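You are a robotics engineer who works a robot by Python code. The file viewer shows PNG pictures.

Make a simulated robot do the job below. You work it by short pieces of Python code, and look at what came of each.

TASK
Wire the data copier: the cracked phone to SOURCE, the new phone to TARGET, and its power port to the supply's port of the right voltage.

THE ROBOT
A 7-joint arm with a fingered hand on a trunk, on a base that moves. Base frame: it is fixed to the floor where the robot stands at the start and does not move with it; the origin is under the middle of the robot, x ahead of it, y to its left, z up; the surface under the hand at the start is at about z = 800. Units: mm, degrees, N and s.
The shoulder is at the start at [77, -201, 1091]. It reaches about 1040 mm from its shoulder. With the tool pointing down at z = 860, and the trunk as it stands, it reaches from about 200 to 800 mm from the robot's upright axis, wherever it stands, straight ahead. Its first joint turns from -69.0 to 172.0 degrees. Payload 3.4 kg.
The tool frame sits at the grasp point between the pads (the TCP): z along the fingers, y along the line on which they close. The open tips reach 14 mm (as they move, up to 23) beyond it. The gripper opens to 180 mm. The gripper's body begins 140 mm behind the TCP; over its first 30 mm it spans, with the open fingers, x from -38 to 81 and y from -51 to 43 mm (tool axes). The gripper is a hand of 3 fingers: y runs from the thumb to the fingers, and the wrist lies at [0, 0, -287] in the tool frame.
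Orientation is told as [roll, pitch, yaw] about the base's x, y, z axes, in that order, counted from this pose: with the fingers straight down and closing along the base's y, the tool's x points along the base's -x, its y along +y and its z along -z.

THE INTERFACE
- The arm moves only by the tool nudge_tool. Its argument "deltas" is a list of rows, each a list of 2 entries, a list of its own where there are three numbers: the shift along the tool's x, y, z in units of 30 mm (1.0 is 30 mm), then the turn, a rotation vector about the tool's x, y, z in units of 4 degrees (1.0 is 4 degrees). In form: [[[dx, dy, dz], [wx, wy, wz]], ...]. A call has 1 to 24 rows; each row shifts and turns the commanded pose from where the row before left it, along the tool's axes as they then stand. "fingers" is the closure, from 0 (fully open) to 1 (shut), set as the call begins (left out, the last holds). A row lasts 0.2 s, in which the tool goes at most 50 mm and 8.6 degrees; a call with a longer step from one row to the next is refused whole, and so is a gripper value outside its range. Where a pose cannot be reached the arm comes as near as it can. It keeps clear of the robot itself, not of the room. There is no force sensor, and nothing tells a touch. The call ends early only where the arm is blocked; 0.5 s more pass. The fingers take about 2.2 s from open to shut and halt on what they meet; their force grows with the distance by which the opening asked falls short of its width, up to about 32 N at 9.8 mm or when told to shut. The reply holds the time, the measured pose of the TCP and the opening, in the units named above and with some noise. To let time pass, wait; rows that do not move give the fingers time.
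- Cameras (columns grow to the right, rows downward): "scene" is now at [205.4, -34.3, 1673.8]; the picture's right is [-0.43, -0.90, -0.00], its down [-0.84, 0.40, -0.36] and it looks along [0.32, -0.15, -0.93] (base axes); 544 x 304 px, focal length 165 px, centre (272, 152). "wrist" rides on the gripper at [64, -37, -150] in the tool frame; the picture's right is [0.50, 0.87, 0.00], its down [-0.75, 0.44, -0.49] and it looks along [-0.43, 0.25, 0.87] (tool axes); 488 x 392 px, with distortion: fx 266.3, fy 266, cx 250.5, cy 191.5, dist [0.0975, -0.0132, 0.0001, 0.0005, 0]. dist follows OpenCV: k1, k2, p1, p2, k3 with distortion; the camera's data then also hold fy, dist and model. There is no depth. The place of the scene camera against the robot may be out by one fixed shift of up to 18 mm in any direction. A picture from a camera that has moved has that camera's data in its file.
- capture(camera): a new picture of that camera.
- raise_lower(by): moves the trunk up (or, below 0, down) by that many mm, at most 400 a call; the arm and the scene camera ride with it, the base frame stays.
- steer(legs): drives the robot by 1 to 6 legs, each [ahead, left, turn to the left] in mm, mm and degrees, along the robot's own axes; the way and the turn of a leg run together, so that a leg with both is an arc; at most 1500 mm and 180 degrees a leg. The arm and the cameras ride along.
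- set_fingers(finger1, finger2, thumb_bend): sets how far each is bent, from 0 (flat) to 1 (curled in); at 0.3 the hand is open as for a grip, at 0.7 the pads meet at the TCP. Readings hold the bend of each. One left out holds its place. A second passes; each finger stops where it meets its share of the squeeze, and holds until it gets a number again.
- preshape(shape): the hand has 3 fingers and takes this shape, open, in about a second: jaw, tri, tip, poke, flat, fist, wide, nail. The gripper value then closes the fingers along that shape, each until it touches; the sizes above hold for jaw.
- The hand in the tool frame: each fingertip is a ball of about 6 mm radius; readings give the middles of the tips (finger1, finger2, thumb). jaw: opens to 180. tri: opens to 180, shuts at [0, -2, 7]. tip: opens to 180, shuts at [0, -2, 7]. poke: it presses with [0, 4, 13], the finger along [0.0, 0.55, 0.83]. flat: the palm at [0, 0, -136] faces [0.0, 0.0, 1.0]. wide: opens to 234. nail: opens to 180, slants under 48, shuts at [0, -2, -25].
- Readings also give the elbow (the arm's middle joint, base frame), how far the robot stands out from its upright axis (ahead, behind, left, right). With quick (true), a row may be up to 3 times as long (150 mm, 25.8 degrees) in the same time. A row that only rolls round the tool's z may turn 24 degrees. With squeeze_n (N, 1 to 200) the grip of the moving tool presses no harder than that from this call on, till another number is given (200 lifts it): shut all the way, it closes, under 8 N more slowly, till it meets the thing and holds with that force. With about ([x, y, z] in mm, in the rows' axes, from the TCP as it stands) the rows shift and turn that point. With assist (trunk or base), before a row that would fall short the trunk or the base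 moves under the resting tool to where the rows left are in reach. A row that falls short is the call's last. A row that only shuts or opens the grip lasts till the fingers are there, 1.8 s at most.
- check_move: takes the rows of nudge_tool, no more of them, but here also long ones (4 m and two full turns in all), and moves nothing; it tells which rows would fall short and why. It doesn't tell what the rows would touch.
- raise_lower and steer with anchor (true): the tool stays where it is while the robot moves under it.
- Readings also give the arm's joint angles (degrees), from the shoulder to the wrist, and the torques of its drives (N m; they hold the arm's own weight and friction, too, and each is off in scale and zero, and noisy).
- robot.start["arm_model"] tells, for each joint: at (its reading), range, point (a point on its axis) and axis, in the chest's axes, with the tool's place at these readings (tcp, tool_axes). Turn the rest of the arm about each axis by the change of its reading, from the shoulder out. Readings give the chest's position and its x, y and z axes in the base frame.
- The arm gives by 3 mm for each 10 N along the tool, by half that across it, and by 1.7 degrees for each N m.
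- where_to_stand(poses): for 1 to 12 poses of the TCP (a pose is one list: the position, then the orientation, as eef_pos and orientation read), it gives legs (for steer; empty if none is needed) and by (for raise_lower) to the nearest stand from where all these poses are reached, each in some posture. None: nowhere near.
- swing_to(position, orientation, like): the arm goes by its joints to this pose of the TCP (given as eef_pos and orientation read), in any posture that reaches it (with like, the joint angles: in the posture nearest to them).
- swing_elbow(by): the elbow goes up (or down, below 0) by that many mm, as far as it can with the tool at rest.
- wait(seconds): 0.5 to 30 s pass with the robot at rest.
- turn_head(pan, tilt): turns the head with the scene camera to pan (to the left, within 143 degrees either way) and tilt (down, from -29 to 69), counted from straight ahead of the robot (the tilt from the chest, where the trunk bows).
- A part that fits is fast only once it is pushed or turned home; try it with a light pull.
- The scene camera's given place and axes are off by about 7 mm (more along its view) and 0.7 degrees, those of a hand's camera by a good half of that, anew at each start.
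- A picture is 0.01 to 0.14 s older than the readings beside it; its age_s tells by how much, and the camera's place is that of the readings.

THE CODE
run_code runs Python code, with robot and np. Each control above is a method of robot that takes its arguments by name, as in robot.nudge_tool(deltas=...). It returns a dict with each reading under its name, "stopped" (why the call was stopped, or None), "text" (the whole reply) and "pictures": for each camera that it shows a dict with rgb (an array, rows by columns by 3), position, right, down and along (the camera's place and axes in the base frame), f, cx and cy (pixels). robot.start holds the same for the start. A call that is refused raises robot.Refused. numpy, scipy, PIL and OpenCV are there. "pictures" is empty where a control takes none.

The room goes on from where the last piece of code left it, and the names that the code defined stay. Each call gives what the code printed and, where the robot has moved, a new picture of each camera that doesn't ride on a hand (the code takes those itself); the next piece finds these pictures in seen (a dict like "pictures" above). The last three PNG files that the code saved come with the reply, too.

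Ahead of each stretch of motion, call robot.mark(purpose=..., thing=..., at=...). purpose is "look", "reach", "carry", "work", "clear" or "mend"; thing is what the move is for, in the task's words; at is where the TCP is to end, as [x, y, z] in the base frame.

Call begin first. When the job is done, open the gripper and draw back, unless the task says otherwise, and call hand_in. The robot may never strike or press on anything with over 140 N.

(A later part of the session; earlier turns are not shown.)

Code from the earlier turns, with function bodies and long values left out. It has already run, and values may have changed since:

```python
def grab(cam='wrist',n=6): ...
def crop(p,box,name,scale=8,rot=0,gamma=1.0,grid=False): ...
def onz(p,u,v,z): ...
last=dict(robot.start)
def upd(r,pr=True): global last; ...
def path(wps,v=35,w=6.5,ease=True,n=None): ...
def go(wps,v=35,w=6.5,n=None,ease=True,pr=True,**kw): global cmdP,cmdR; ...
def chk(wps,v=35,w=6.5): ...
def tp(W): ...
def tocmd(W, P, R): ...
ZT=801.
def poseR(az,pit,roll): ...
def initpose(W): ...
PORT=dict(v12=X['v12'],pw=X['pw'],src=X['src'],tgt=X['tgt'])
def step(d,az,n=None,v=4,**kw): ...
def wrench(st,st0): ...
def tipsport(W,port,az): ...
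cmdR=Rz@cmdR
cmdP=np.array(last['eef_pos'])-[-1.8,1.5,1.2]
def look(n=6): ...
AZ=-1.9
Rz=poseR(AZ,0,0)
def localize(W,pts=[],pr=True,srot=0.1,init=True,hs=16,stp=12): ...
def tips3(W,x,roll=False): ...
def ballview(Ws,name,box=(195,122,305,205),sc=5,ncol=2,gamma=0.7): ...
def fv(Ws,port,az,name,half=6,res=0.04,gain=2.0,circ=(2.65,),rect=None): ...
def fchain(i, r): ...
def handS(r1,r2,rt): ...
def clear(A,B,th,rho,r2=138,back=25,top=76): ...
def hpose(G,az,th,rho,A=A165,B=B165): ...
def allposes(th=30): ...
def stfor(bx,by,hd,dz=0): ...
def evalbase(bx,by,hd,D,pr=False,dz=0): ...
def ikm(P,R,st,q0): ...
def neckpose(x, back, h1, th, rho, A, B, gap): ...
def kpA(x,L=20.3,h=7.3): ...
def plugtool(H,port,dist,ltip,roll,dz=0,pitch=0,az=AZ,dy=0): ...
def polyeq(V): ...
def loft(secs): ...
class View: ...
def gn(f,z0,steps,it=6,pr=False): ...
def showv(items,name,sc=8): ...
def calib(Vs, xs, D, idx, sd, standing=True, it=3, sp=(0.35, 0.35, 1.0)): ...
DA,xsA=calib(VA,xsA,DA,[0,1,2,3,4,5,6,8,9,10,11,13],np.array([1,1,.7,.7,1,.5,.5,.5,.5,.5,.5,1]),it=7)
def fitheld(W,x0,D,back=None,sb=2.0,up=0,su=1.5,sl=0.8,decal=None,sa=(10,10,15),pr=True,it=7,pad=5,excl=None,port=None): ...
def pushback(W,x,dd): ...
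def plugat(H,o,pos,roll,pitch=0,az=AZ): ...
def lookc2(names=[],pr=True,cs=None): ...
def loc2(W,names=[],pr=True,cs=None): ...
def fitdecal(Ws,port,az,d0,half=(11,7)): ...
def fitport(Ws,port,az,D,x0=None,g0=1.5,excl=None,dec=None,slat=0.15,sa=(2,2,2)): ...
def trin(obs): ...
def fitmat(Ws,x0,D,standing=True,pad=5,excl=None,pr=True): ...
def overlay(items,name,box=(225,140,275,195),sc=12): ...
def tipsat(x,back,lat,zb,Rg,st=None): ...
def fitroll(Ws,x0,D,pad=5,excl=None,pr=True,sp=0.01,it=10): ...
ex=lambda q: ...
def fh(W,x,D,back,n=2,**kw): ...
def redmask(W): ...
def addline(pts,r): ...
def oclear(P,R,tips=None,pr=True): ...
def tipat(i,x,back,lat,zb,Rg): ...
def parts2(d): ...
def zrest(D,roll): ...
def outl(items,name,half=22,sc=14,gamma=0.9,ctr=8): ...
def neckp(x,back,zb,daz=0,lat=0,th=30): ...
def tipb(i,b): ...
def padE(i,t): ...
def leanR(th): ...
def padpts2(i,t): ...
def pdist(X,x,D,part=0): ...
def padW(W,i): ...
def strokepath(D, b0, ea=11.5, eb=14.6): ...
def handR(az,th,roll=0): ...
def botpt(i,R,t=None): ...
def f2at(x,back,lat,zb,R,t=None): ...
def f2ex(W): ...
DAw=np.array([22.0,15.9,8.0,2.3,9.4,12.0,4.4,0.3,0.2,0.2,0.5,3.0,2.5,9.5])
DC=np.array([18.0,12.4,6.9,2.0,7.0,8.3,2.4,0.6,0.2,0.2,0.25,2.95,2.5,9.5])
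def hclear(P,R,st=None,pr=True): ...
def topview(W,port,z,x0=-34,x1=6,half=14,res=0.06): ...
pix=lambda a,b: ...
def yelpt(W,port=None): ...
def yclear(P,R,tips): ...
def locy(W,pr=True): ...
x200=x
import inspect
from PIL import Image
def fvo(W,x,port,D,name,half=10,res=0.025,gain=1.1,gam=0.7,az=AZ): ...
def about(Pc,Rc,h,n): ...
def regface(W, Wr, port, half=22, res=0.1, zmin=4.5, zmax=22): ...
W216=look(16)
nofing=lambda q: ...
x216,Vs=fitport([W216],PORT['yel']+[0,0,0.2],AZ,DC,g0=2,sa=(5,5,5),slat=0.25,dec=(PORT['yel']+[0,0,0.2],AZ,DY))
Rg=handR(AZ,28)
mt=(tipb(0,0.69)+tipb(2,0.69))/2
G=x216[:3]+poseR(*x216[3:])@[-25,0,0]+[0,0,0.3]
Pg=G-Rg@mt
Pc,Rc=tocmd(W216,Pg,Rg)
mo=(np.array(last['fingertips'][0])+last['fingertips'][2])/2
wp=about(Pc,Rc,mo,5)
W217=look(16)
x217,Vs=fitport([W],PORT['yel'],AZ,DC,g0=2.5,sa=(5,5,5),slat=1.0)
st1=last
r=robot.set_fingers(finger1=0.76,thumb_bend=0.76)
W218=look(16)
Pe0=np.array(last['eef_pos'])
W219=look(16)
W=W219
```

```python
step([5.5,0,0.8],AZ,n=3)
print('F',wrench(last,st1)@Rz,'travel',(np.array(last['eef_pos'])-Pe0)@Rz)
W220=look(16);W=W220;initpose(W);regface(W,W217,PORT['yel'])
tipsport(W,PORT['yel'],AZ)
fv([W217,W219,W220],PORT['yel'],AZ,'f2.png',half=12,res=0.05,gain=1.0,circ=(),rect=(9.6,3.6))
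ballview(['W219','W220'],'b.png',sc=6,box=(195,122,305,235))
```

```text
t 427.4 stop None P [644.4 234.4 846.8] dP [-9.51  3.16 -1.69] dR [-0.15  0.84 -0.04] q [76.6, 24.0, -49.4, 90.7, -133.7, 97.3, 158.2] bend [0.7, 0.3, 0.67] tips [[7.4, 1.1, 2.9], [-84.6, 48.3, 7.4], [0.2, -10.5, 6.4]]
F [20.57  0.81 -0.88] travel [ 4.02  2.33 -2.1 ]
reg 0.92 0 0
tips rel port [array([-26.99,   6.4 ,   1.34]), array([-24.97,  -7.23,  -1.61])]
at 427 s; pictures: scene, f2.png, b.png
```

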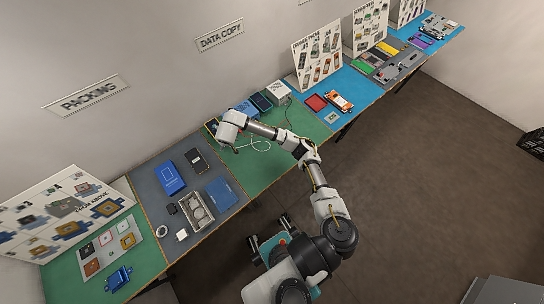

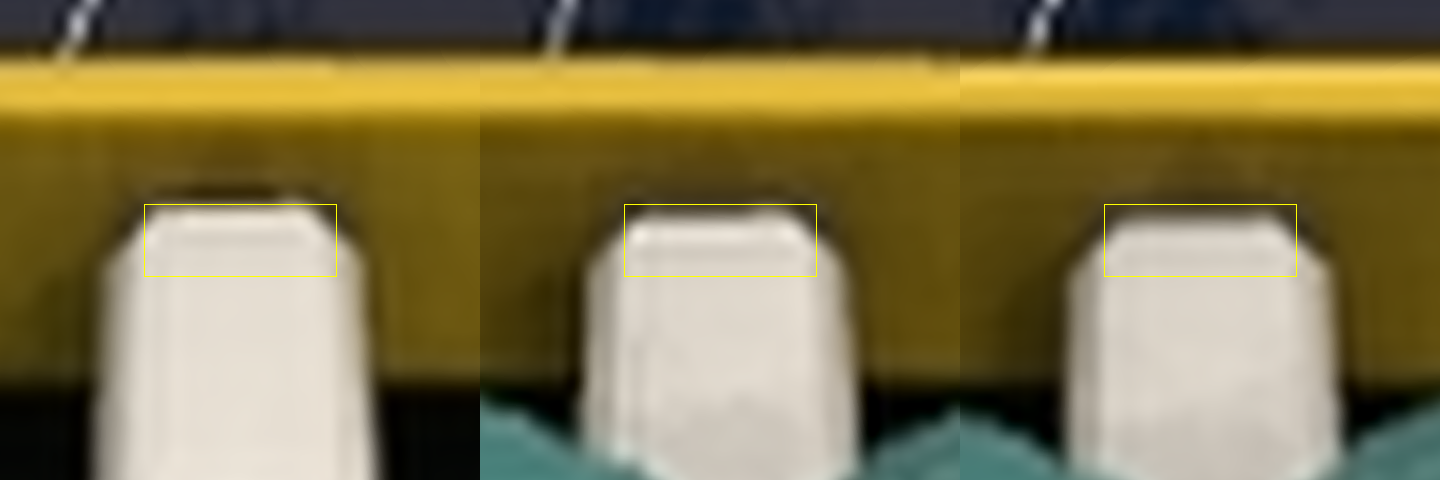

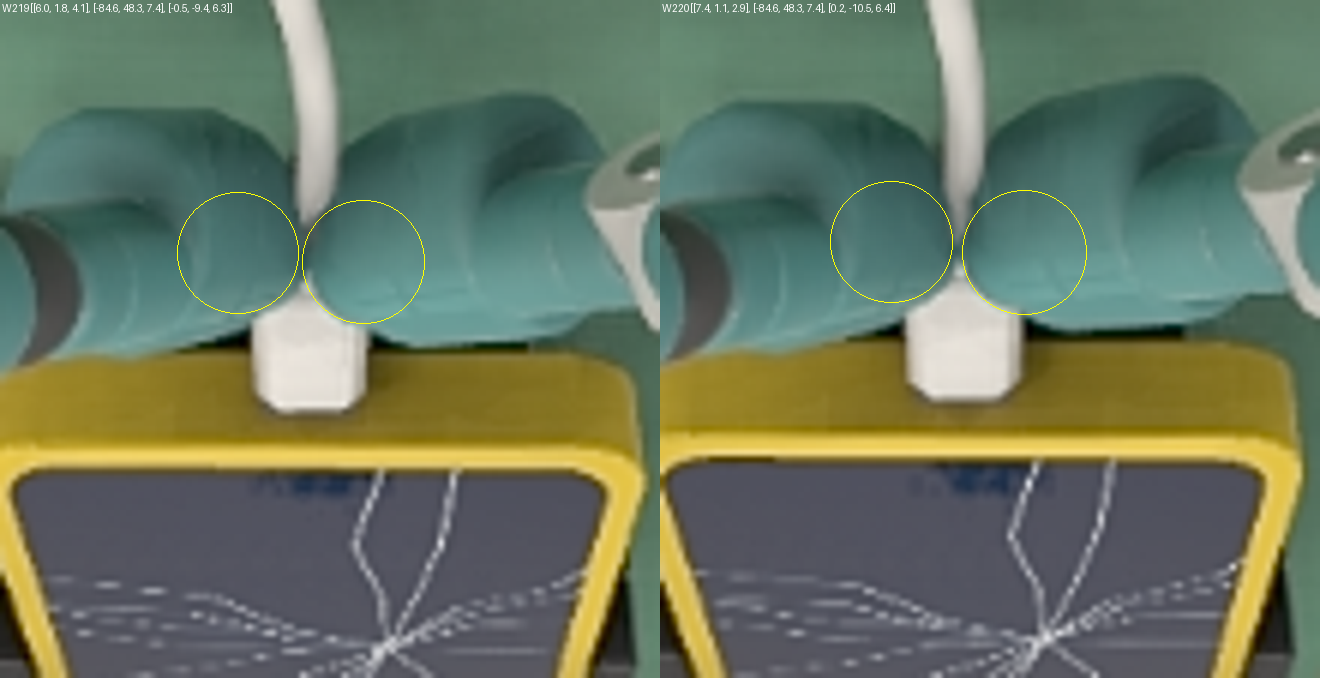

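```python
print(DAw,DA)
robot.mark(purpose='work',thing='light pull on the white USB-C plug',at=[float(v) for v in cmdP+Rz@[-13.5,0,0.8]])
step([-13.5,0,0.8],AZ,n=5)
print('F',wrench(last,st1)@Rz,'travel',(np.array(last['eef_pos'])-Pe0)@Rz)
W221=look(16);W=W221;initpose(W);regface(W,W217,PORT['yel'])
tipsport(W,PORT['yel'],AZ)
fv([W217,W220,W221],PORT['yel'],AZ,'f2.png',half=12,res=0.05,gain=1.0,circ=(),rect=(9.6,3.6))
ballview(['W220','W221'],'b.png',sc=6,box=(195,122,305,235))
```

```text
[22.  15.9  8.   2.3  9.4 12.   4.4  0.3  0.2  0.2  0.5  3.   2.5  9.5] [22.62 15.92  8.1   2.47  9.21 12.44  4.21  0.4   1.57  1.14  0.89  3.2   2.6   9.5 ]
t 428.7 stop None P [639.3 232.9 847.2] dP [-1.12  1.21 -2.09] dR [-0.13  0.22 -0.28] q [76.1, 24.8, -49.2, 93.0, -133.9, 97.6, 159.2] bend [0.71, 0.3, 0.68] tips [[5.3, 3.8, 3.6], [-84.6, 48.3, 7.4], [-1.0, -5.8, 5.0]]
F [-1.11  2.03 -0.14] travel [-1.02  0.67 -1.7 ]
reg 0.92 0 0
tips rel port [array([-28.31,   6.69,   3.41]), array([-27.06,  -4.77,   2.48])]
at 429 s; pictures: scene, f2.png, b.png
```

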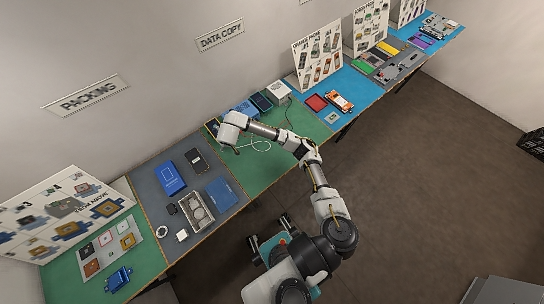

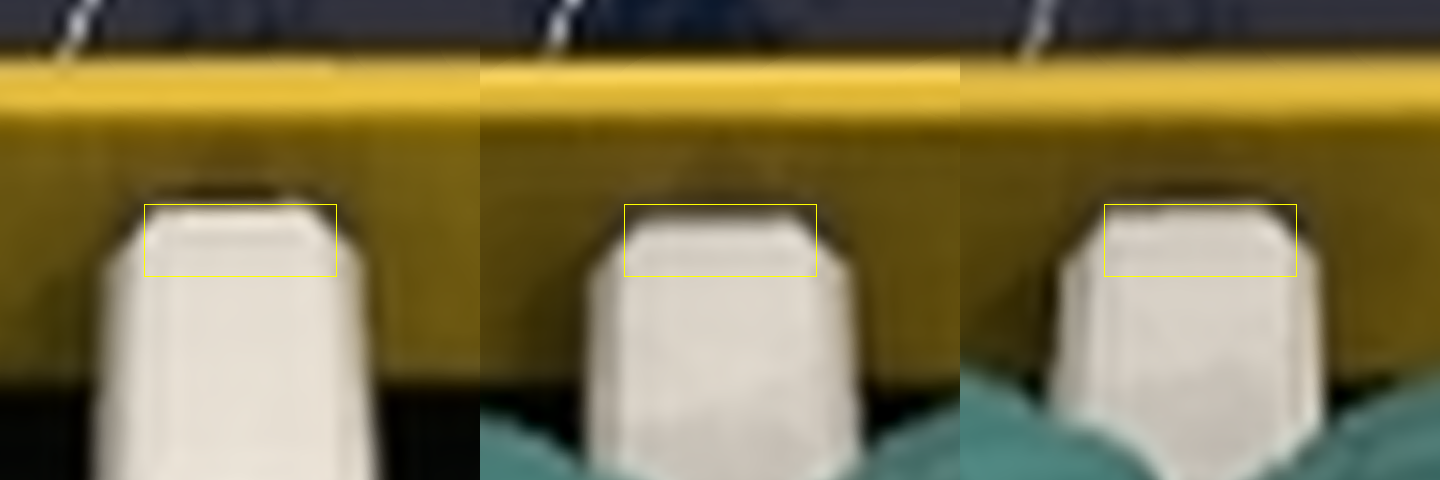

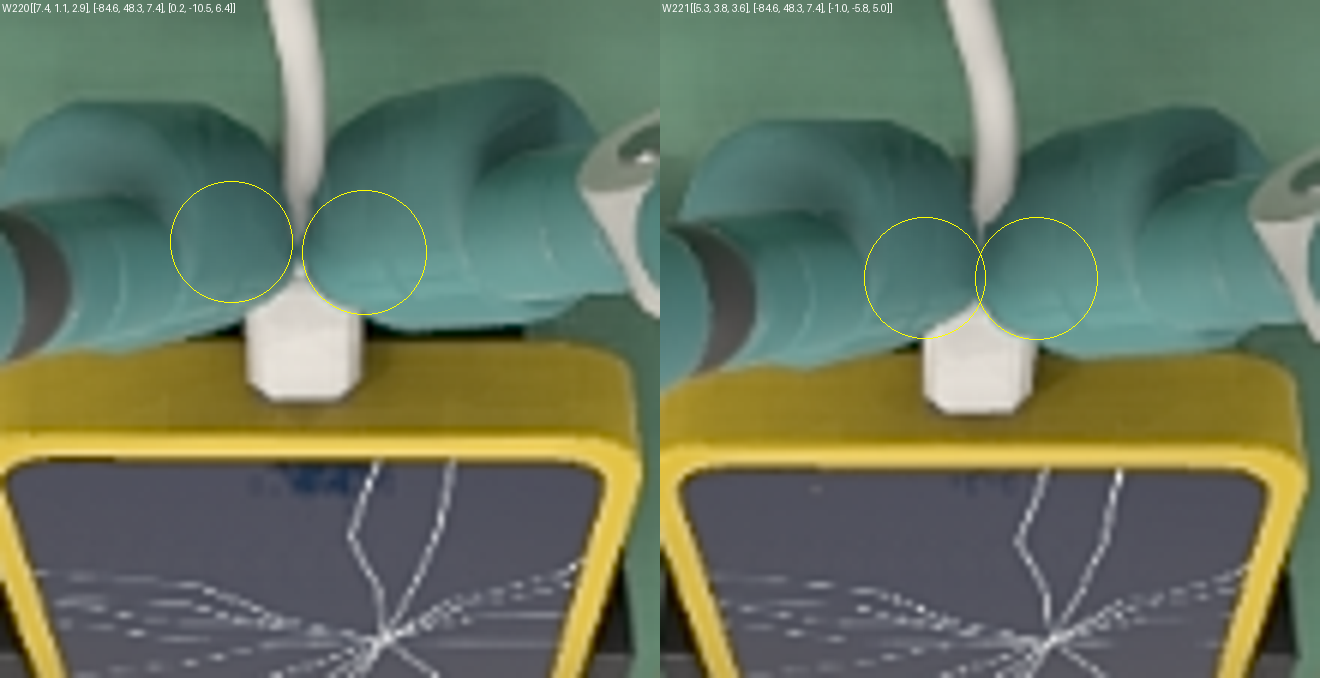

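```python
step([-2.7,0,-0.5],AZ,n=2)
print('F',wrench(last,st1)@Rz,'travel',(np.array(last['eef_pos'])-Pe0)@Rz)
W222=look(16);W=W222;initpose(W);regface(W,W217,PORT['yel'])
tipsport(W,PORT['yel'],AZ)
fv([W217,W221,W222],PORT['yel'],AZ,'f2.png',half=12,res=0.05,gain=1.0,circ=(),rect=(9.6,3.6))
ballview(['W221','W222'],'b.png',sc=6,box=(195,122,305,235))
```

```text
t 429.5 stop None P [638.1 233.6 847.3] dP [ 0.38  1.82 -1.49] dR [-0.12  0.09 -0.24] q [76.0, 25.0, -49.2, 93.5, -133.9, 97.7, 159.4] bend [0.71, 0.3, 0.68] tips [[4.4, 4.1, 3.7], [-84.6, 48.3, 7.4], [-1.0, -5.8, 5.0]]
F [-4.86  1.12 -0.28] travel [-2.25  1.33 -1.6 ]
reg 0.9 0 0
tips rel port [array([-28.84,   6.9 ,   3.59]), array([-28.45,  -4.37,   2.29])]
at 430 s; pictures: scene, f2.png, b.png
```

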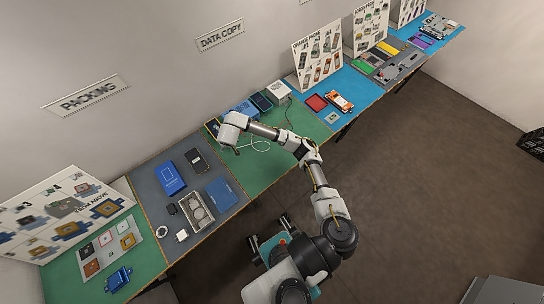

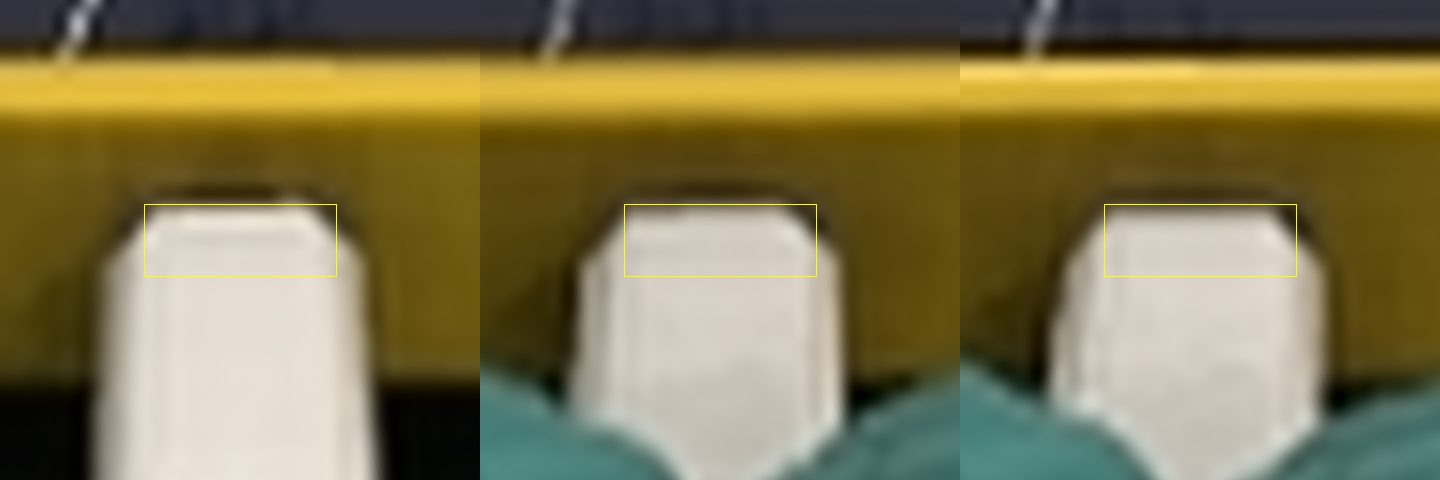

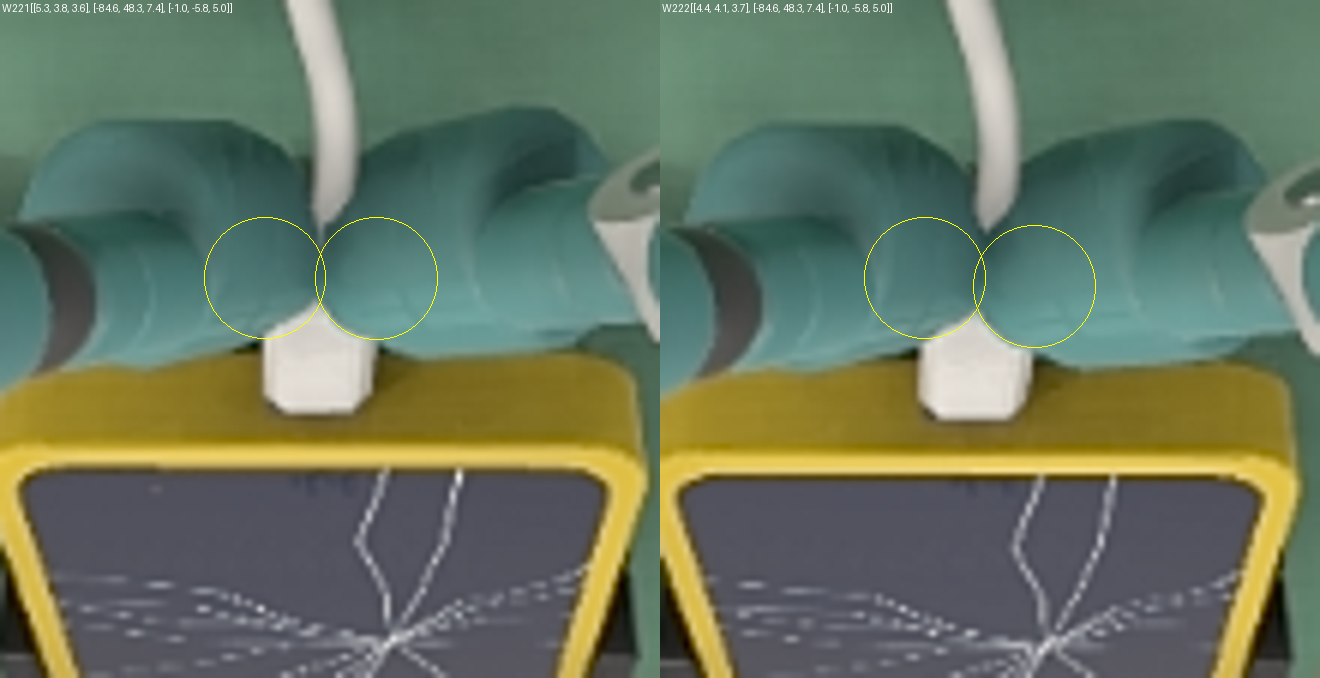

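```python
robot.mark(purpose='clear',thing='white USB-C plug',at=[float(v) for v in cmdP+[-15,0,45]])
r=robot.set_fingers(finger1=0.595,thumb_bend=0.595);upd(r)
W223=look(12);W=W223;initpose(W);regface(W,W217,PORT['yel'])
x223,Vs=fitport([W],PORT['yel'],AZ,DC,g0=2.5,sa=(5,5,5),slat=1.0);tips3(W,x223)
S=grab('scene',12);S223=S;crop(S,(205,85,325,185),'s.png',scale=11,grid=10)
ballview(['W217','W223'],'b.png',sc=6,box=(195,122,305,235))
```

```text
t 430.8 stop None P [637.1 233.8 848. ] dP [-0.62  2.02 -0.79] dR [-0.13  0.22 -0.18] q [75.9, 25.1, -49.2, 93.7, -133.8, 97.8, 159.5] bend [0.59, 0.3, 0.59] tips [[27.3, 15.2, 7.6], [-84.6, 48.3, 7.4], [0.2, -30.8, 7.0]]
reg 0.91 0 0
body front rel port [-3.18  0.24 -0.12] angles [ -1.36   1.92 178.69] sig [0.12 0.03 0.08 0.11 0.25 0.29]
f1,f2,thumb in plug frame [[-38.7, 27.0, -5.9], [63.6, 2.1, 44.4], [-37.2, -26.4, -5.3]] over mat [32.9 86.6 33.6]
at 431 s; pictures: scene, s.png, b.png
```

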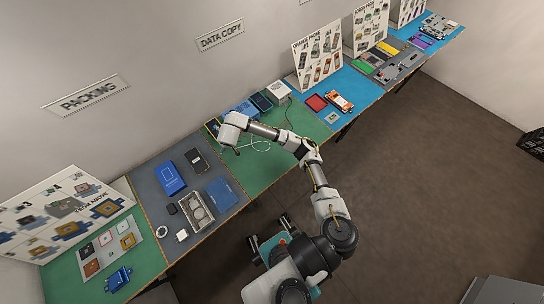

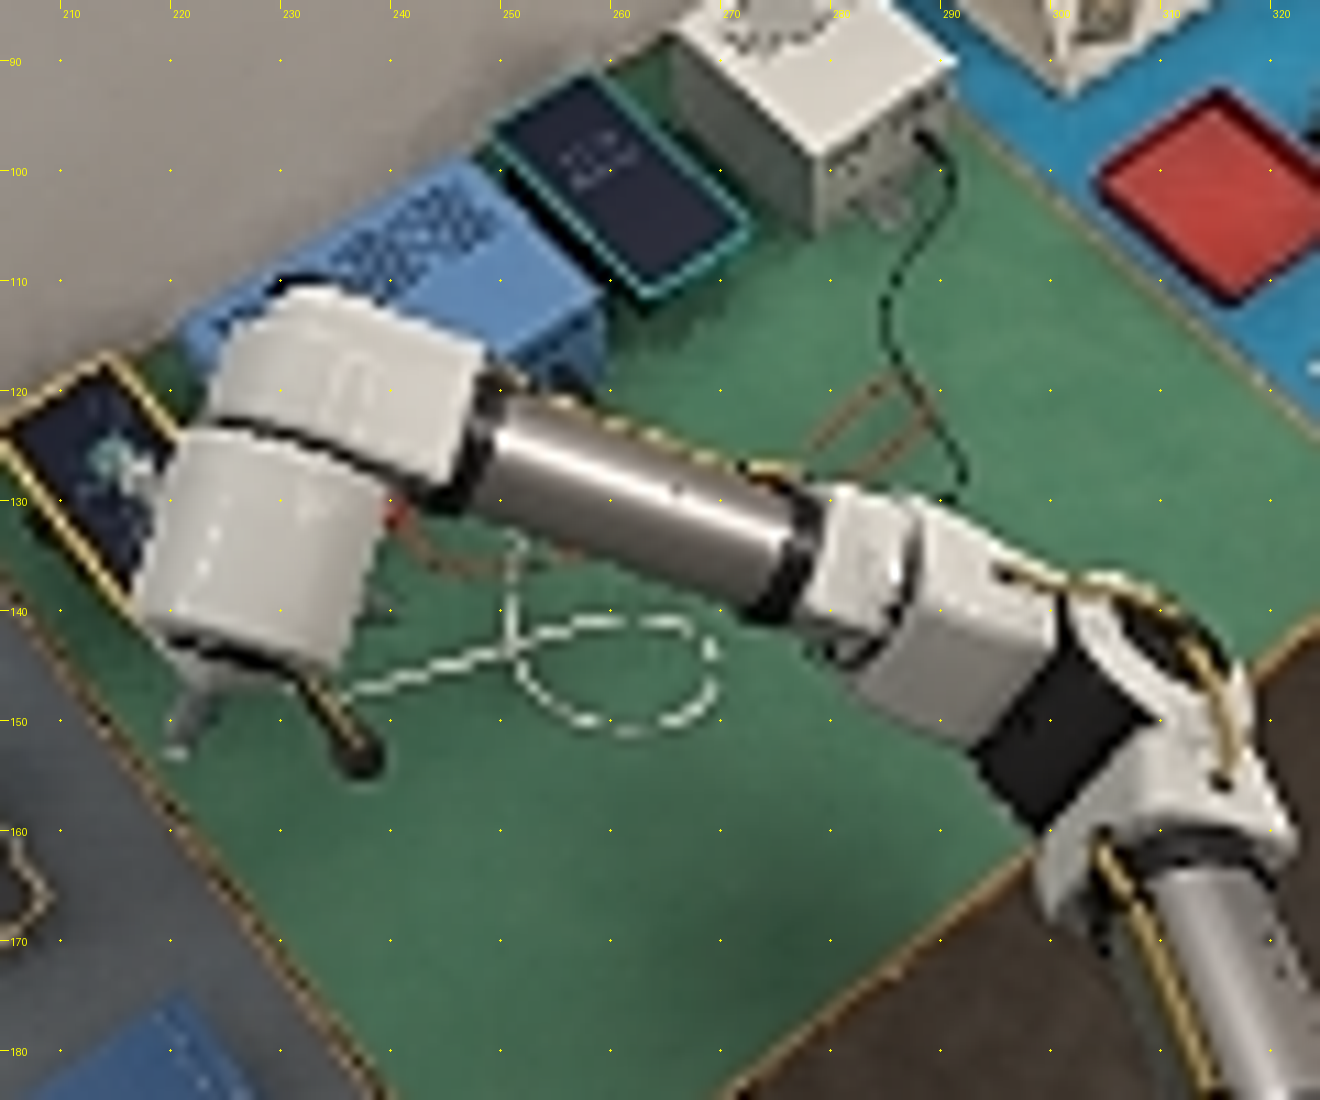

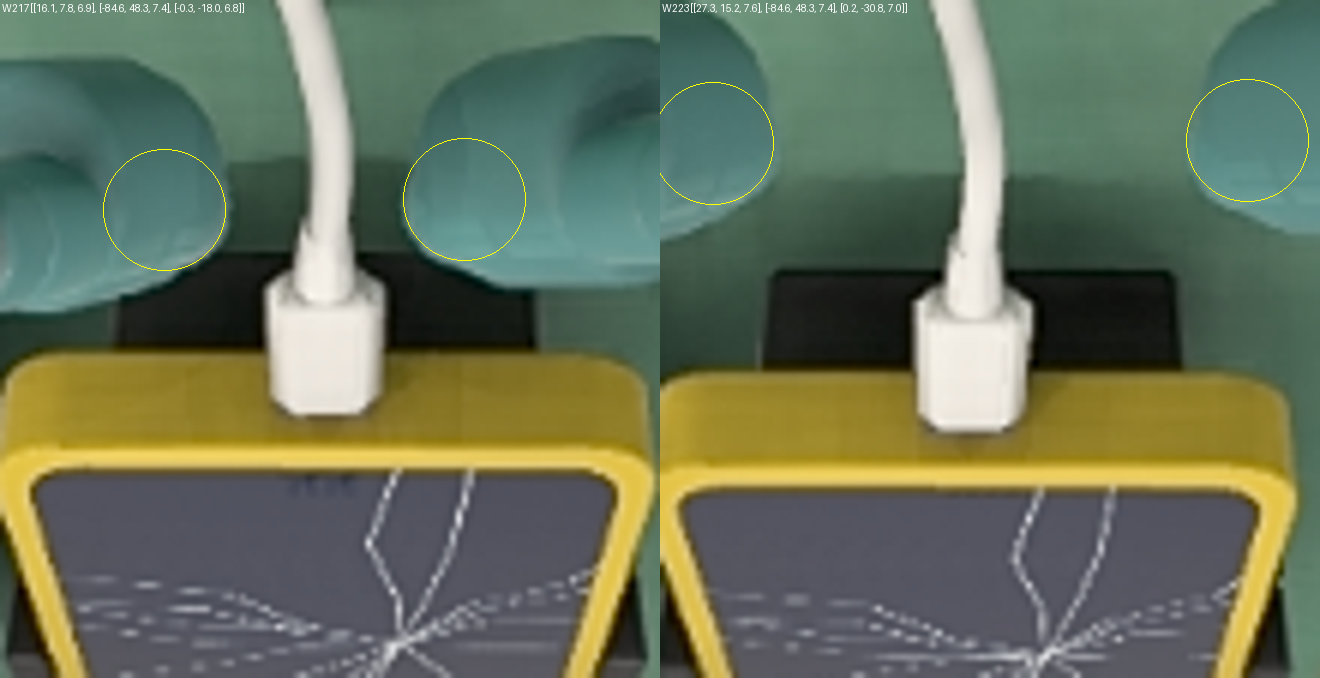

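```python
wps=[(cmdP+[-12,0,42],cmdR),(np.array([575,110,905.]),handR(38,19)),(np.array([548,-55,878.]),handR(80,12))]
for p,r_ in path(wps,v=30,w=6)[::2]: print(p.round(),end=' ');hclear(p,r_)
chk(wps,v=30,w=6)
```

```text
[635. 232. 861.] {'mat': (37.8, 26), 'cop': (51.4, 27), 'yel': (35.7, 26), 'teal': (248.2, 28), 'sup': (349.3, 33)}
[621. 230. 893.] {'mat': (70.6, 0), 'cop': (59.8, 27), 'yel': (54.1, 26), 'teal': (250.2, 28), 'sup': (351.4, 32)}
[606. 207. 900.] {'mat': (77.2, 0), 'cop': (60.1, 27), 'yel': (67.7, 26), 'teal': (228.3, 28), 'sup': (323.4, 33)}
[591. 167. 903.] {'mat': (81.4, 0), 'cop': (66.5, 13), 'yel': (76.3, 13), 'teal': (192.5, 28), 'sup': (281.8, 33)}
[578. 123. 905.] {'mat': (83.5, 0), 'cop': (51.0, 13), 'yel': (75.8, 13), 'teal': (156.0, 28), 'sup': (239.2, 33)}
[569.  83. 904.] {'mat': (82.9, 0), 'cop': (51.6, 13), 'yel': (85.0, 13), 'teal': (126.6, 28), 'sup': (203.8, 33)}
[560.  41. 899.] {'mat': (78.2, 0), 'cop': (59.9, 13), 'yel': (105.0, 13), 'teal': (99.6, 28), 'sup': (168.8, 32)}
[553.  -4. 890.] {'mat': (70.1, 0), 'cop': (69.7, 28), 'yel': (135.5, 14), 'teal': (79.2, 28), 'sup': (132.7, 32)}
[549. -46. 880.] {'mat': (60.5, 0), 'cop': (78.5, 28), 'yel': (169.6, 14), 'teal': (71.3, 28), 'sup': (100.3, 31)}
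every row is in reach
fingertips at the last pose, as now bent (base frame): [[518.0, -61.0, 868.0], [564.0, 42.0, 891.0], [571.0, -70.0, 868.0]]
at 431 s; pictures: scene
```

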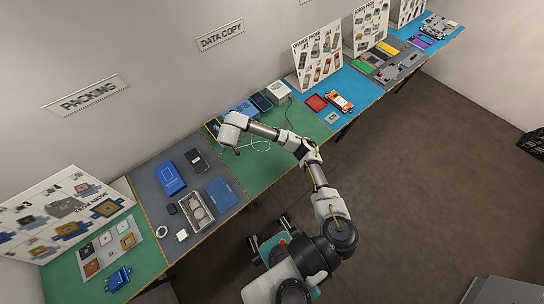

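```python
robot.mark(purpose='reach',thing="red cable's USB-C plug",at=[548,-55,878])
go(wps,v=30,w=6)
W224=look(16);W=W224;localize(W)
Image.fromarray(np.clip(W['rgb'],0,255).astype(np.uint8)).resize((1464,1176),Image.LANCZOS).save('w.png')
S=grab('scene',12);S224=S;crop(S,(205,85,325,185),'s.png',scale=11,grid=10)
```

```text
t 435.0 stop None P [547.1 -52.4 876.5] dP [-0.9  2.6 -1.5] dR [-0.15  0.56 -0.09] q [87.2, 48.6, -53.6, 63.1, -98.8, 106.8, 41.8] bend [0.59, 0.3, 0.59] tips [[27.3, 15.2, 7.6], [-84.6, 48.3, 7.4], [0.2, -30.8, 7.0]]
loc n 644 [-1.81  0.15  0.07 -0.03  0.01  0.09] mat res 0.09 pt res [] vs cmd [-1.36  1.63  0.29]
at 435 s; pictures: scene, w.png, s.png
```

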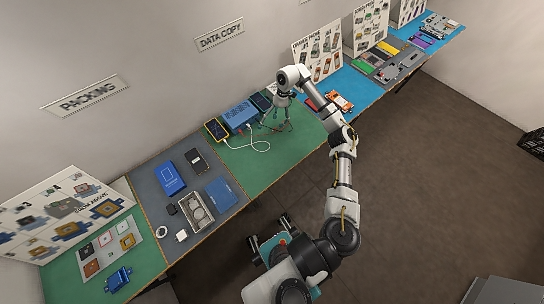

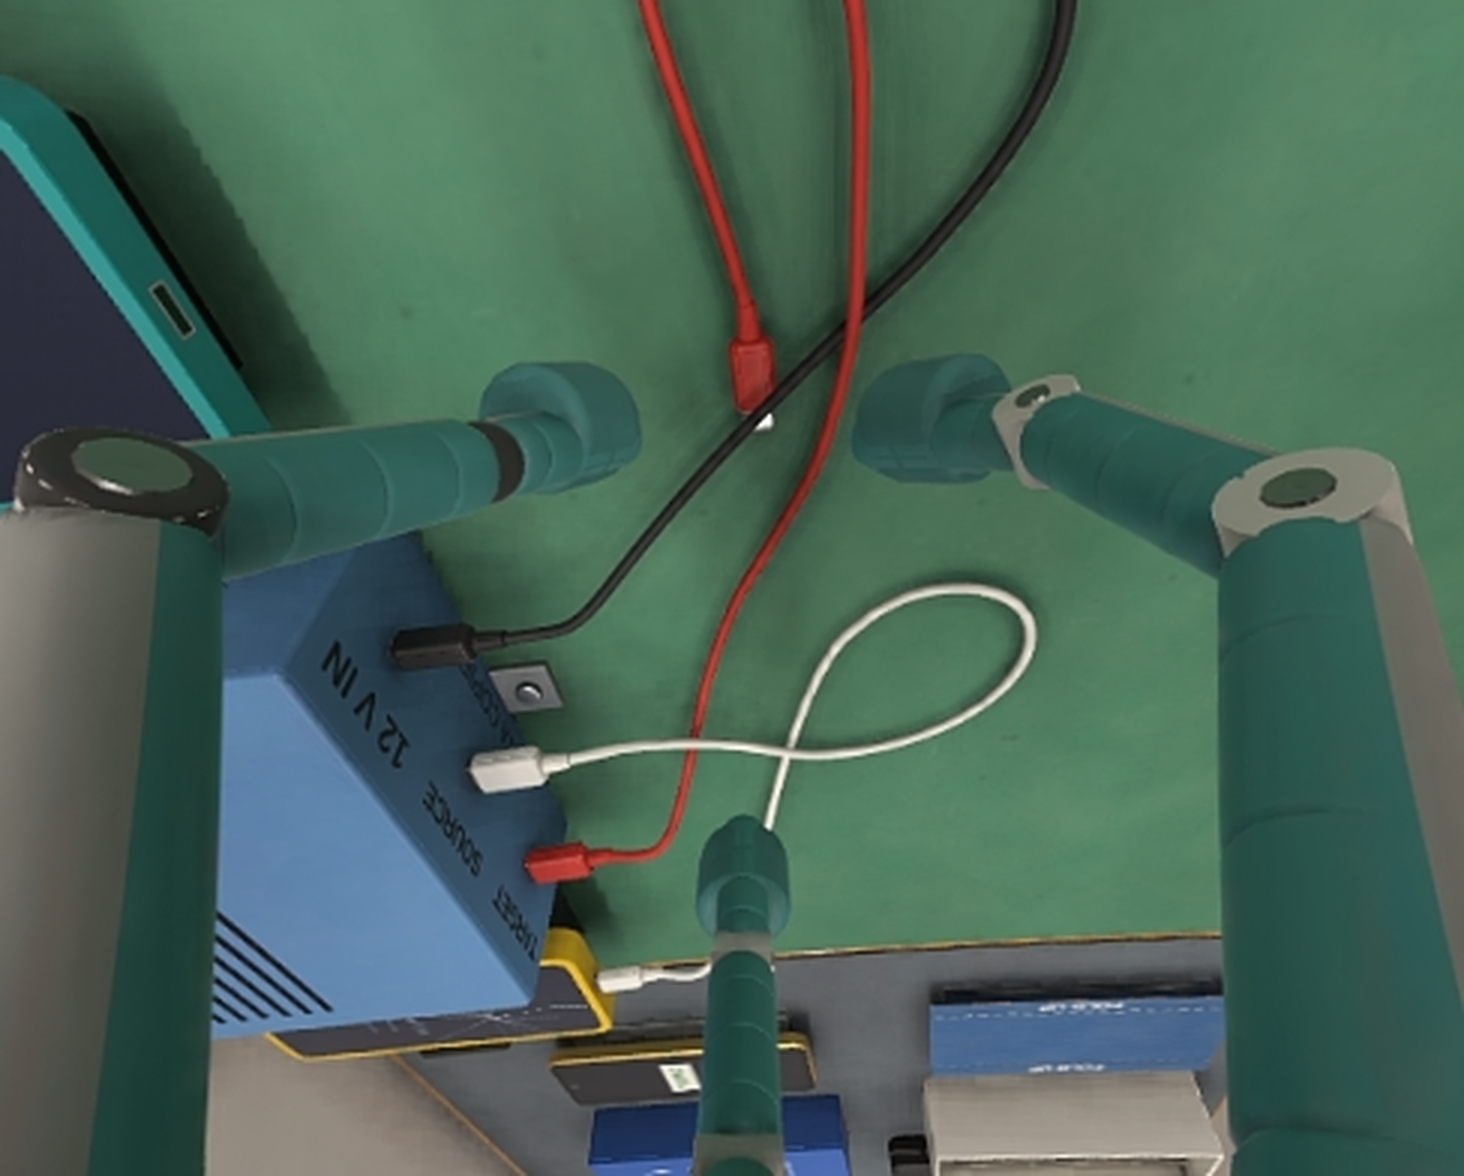

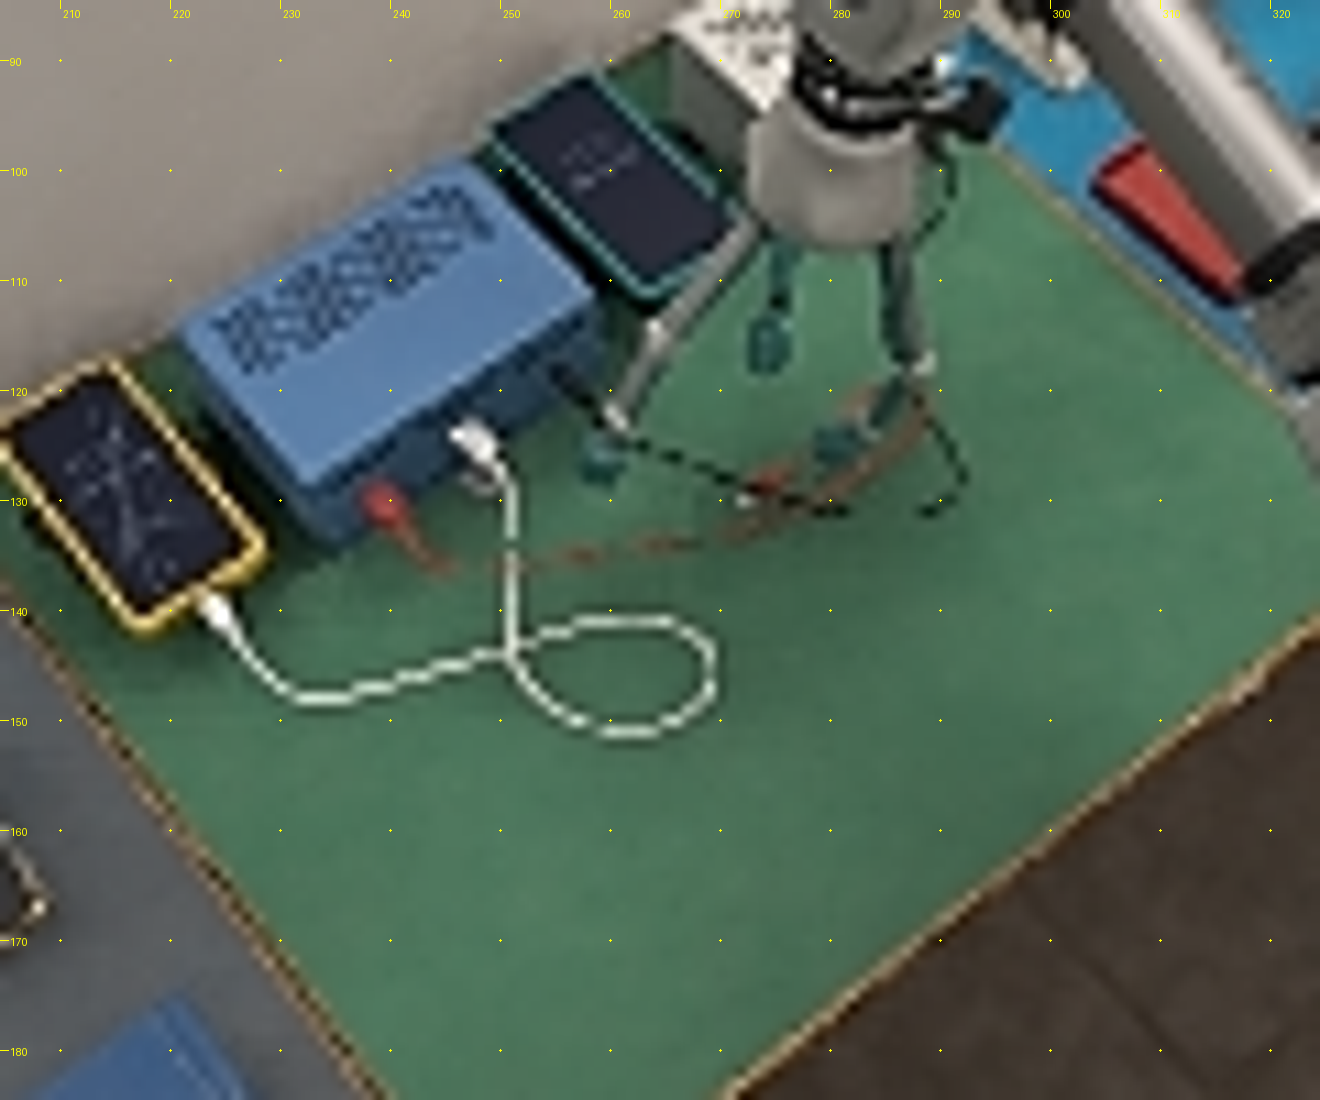

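```python
W=W224
crop(W,(225,85,305,165),'c.png',scale=13,grid=10)
crop(W,(120,195,240,340),'c2.png',scale=8)
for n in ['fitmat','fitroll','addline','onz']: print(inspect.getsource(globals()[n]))
print(onz(W,[(252,135),(250,113),(249,100),(255,141)],ZT+4))
```

```text
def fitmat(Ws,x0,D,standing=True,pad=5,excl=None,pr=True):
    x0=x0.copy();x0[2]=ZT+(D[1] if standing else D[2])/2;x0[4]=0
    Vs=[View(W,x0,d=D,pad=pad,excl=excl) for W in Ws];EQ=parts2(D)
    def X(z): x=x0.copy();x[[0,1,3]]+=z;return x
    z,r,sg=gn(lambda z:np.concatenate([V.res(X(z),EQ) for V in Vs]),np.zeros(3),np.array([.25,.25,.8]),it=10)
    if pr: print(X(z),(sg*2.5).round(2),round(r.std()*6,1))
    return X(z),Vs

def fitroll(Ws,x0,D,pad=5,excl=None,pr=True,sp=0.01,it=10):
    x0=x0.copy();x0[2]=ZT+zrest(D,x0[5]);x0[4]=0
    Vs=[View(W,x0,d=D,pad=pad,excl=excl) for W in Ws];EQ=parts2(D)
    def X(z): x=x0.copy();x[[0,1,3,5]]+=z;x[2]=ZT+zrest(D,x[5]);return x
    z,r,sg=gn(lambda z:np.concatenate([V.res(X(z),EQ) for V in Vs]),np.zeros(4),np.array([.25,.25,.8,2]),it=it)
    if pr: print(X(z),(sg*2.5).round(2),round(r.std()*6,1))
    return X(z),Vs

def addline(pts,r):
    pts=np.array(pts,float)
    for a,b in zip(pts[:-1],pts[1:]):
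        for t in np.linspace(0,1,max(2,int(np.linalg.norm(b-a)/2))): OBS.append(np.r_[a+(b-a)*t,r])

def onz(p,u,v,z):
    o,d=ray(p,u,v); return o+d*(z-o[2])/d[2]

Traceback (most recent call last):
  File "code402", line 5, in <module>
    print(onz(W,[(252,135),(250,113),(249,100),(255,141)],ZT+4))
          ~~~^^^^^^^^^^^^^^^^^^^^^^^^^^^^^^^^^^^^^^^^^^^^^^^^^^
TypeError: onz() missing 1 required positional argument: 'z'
at 435 s; pictures: c.png, c2.png
```

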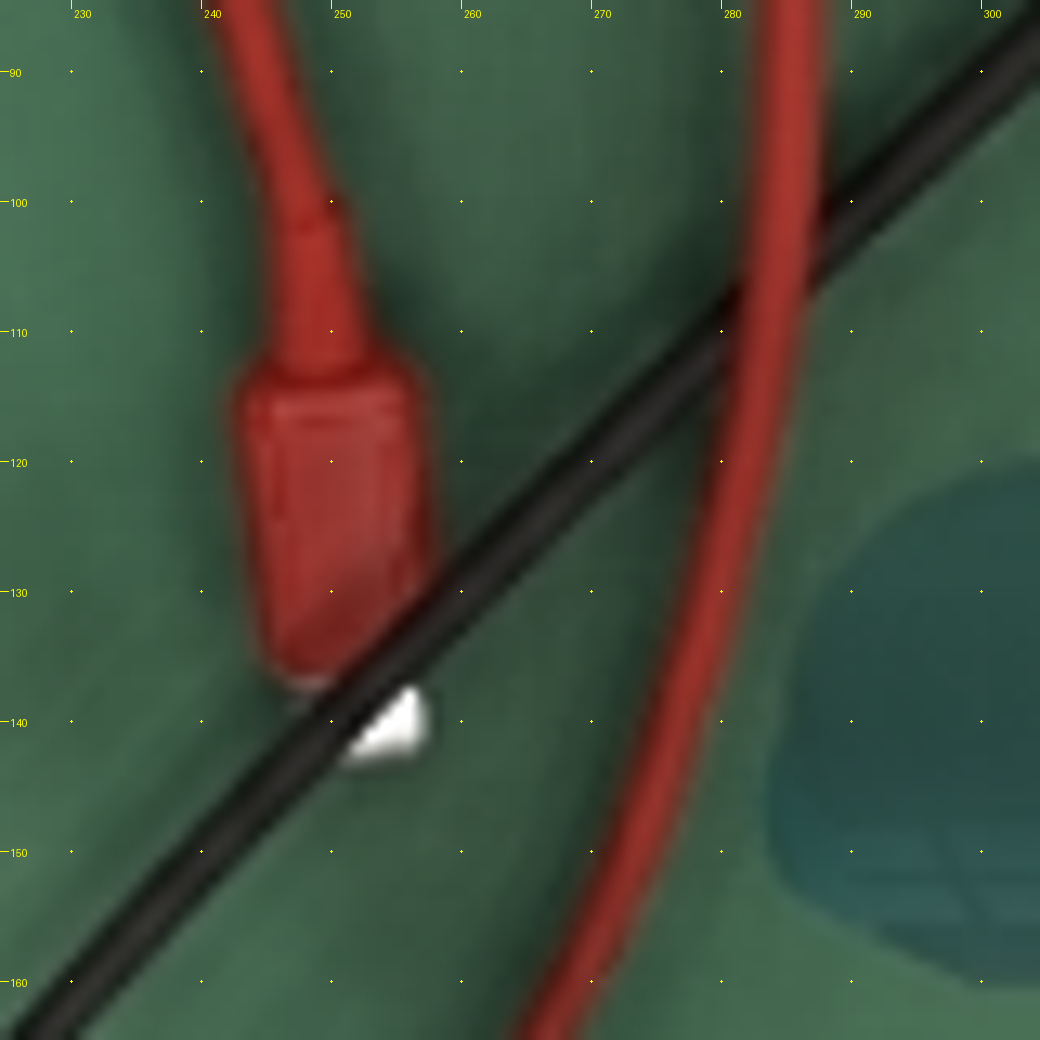

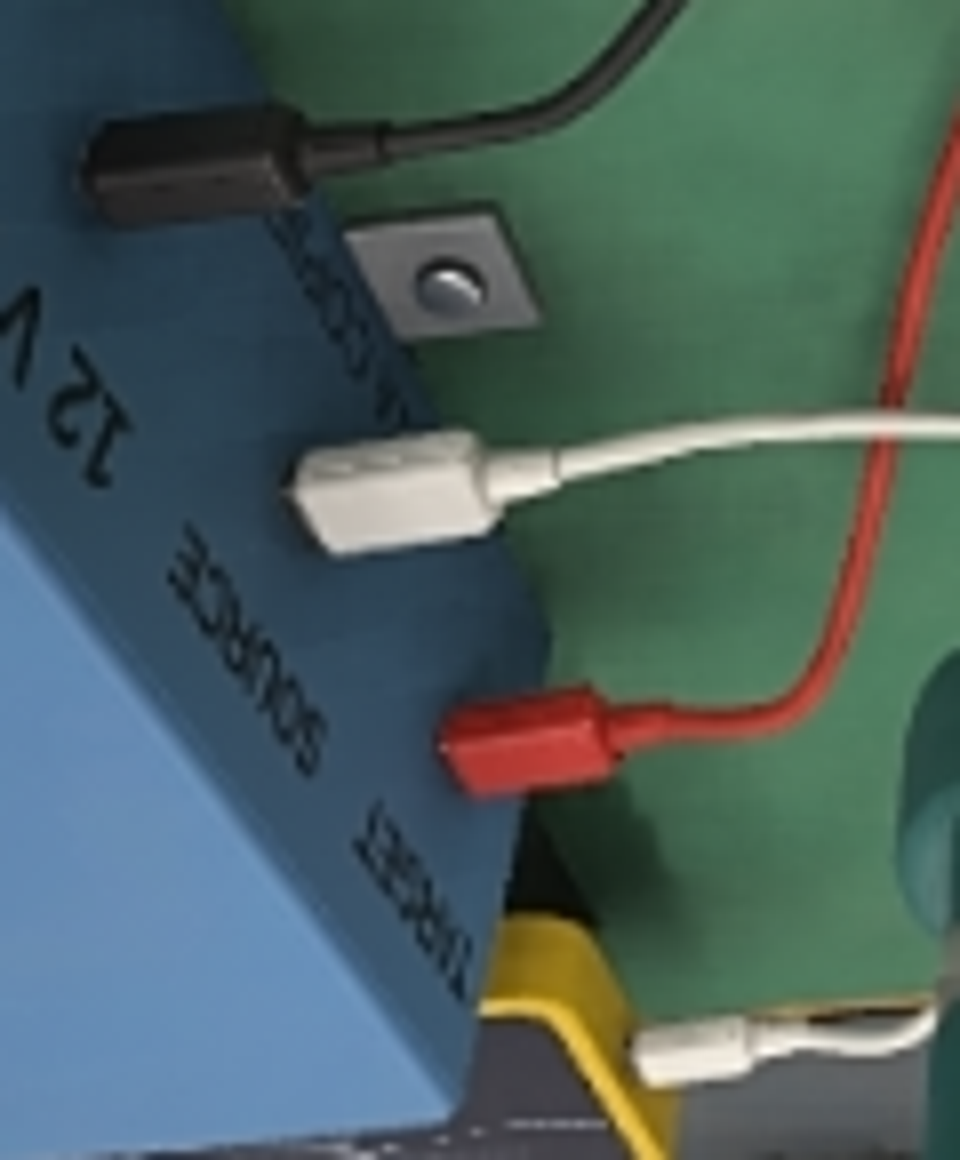

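```python
W=W224
for u,v,z in[(252,136.5,6.9),(249.5,114,6.9),(248,101,5),(254,143,4.6),(243,88,2)]: print((u,v),onz(W,u,v,ZT+z))
def lineex(p0,p1,hw):
    p0=np.array(p0,float);d=np.array(p1,float)-p0;d/=np.linalg.norm(d);n=np.array([-d[1],d[0]]);return lambda q:np.abs((q-p0)@n)<hw
exb=lineex((228,164),(280,111),4.0)
a=onz(W,252,136.5,ZT+6.9);b=onz(W,249.5,114,ZT+6.9);az0=np.degrees(np.arctan2(*(a-b)[1::-1]))
x224,Vs=fitroll([W],np.r_[a,az0,0,180],DC,pad=4,excl=exb)
items=[(Vs[0],x224,DC)]
xa,Va=fitport([W],PORT['src'],AZ,DAw,g0=2,sa=(4,4,4),slat=0.3);items.append((Va[0],xa,DAw))
xb,Vb=fitport([W],PORT['tgt'],AZ,DAw,g0=2,sa=(4,4,4),slat=0.3);items.append((Vb[0],xb,DAw))
showv(items,'v.png',sc=9)
```

```text
(252, 136.5) [545.49 -38.81 807.9 ]
(249.5, 114) [544.14 -58.63 807.9 ]
(248, 101) [543.62 -68.2  806.  ]
(254, 143) [545.02 -31.02 805.6 ]
(243, 88) [545.8  -77.27 803.  ]
[545.31 -39.17 804.46  86.44   0.   180.12] [0.15 0.12 0.48 1.43] 4.8
body front rel port [-2.63  0.05  0.27] angles [  1.84   2.46 175.41] sig [0.09 0.1  0.09 0.45 0.34 0.51]
body front rel port [-1.55  0.17  0.17] angles [  1.52   2.73 175.6 ] sig [0.13 0.17 0.14 0.67 0.47 0.88]
at 435 s; pictures: v.png
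```

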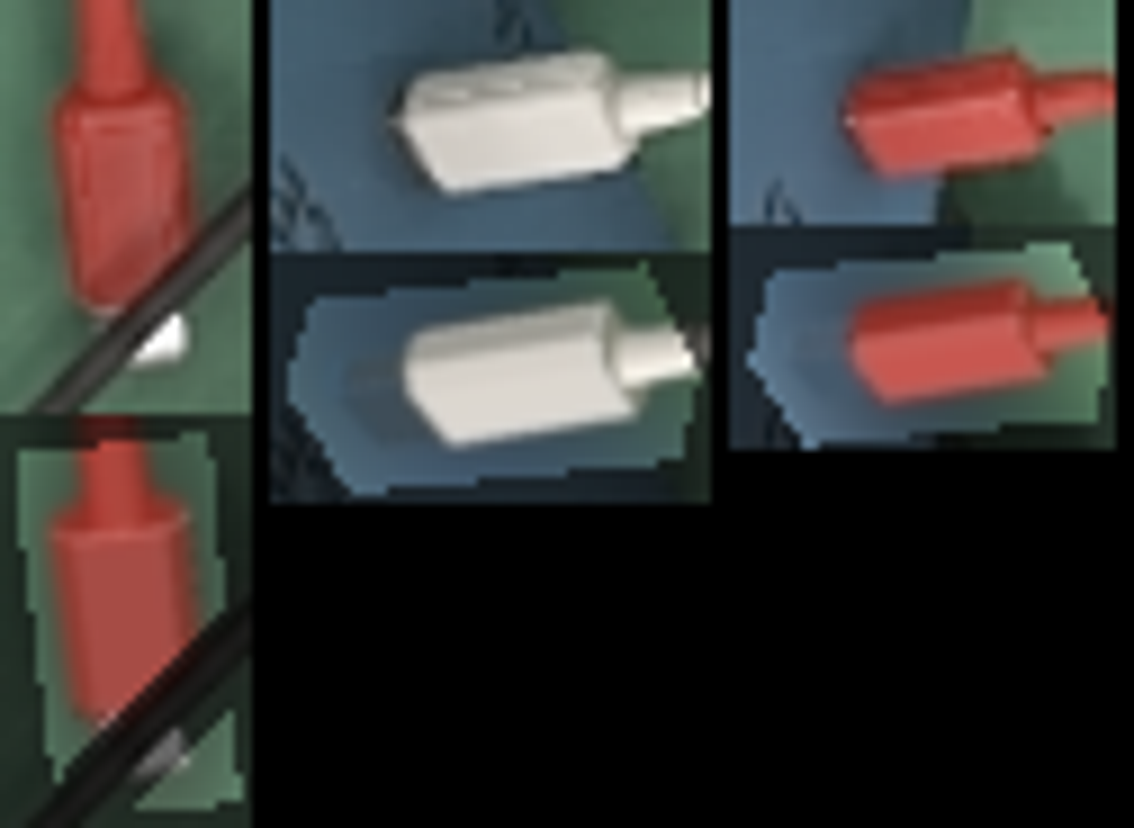

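```python
for k in ['W199','W200','W201','W202','W203']:
    if k in globals():
        Wk=globals()[k];P,R=tp(Wk);t=np.array(Wk['st']['fingertips']);print(k,Wk['st']['bend'],'P-cmd',P-Wk['cmd'][0],'padbot',[round((P+botpt(i,R,t[i]))[2]-ZT,1) for i in(0,1,2)],end=' ');tips3(Wk,x200)
r=robot.set_fingers(finger1=0.682,thumb_bend=0.682);upd(r)
```

```text
W199 [0.67, 0.66, 0.68] P-cmd [-0.2  -0.14 -0.22] padbot [np.float64(1.4), np.float64(7.2), np.float64(0.8)] f1,f2,thumb in plug frame [[-32.6, 10.0, 7.8], [-12.3, -0.4, 12.1], [-33.0, -10.4, 7.2]] over mat [11.3 15.5 10.6]
W200 [0.68, 0.66, 0.68] P-cmd [-2.02 -0.2   2.3 ] padbot [np.float64(-1.6), np.float64(9.5), np.float64(-2.1)] f1,f2,thumb in plug frame [[-26.9, 8.9, 5.4], [-7.4, 1.0, 13.6], [-26.6, -8.9, 4.9]] over mat [ 8.9 17.   8.3]
W201 [0.68, 0.66, 0.68] P-cmd [-2.64 -0.29  2.9 ] padbot [np.float64(-1.7), np.float64(9.9), np.float64(-2.0)] f1,f2,thumb in plug frame [[-23.6, 12.0, 5.3], [-4.8, 1.9, 13.9], [-23.1, -9.8, 4.9]] over mat [ 8.7 17.4  8.3]
W202 [0.7, 0.66, 0.69] P-cmd [-1.61 -0.33  1.46] padbot [np.float64(-0.7), np.float64(10.0), np.float64(-2.2)] f1,f2,thumb in plug frame [[-21.0, 7.9, 6.4], [-4.2, 1.8, 14.0], [-20.9, -5.4, 4.9]] over mat [ 9.9 17.5  8.4]
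W203 [0.7, 0.66, 0.69] P-cmd [-1.61 -0.33  1.47] padbot [np.float64(-0.7), np.float64(10.0), np.float64(-2.2)] f1,f2,thumb in plug frame [[-21.0, 7.9, 6.5], [-4.2, 1.8, 14.0], [-20.9, -5.4, 4.9]] over mat [ 9.9 17.5  8.4]
t 435.9 stop None P [547.2 -52.4 876. ] dP [-0.8  2.6 -2. ] dR [-0.33  0.19 -0.26] q [87.0, 48.8, -53.6, 63.5, -98.8, 106.5, 42.0] bend [0.67, 0.3, 0.67] tips [[10.5, 6.1, 7.5], [-84.6, 48.3, 7.4], [0.1, -14.1, 8.1]]
at 436 s; pictures: scene
```

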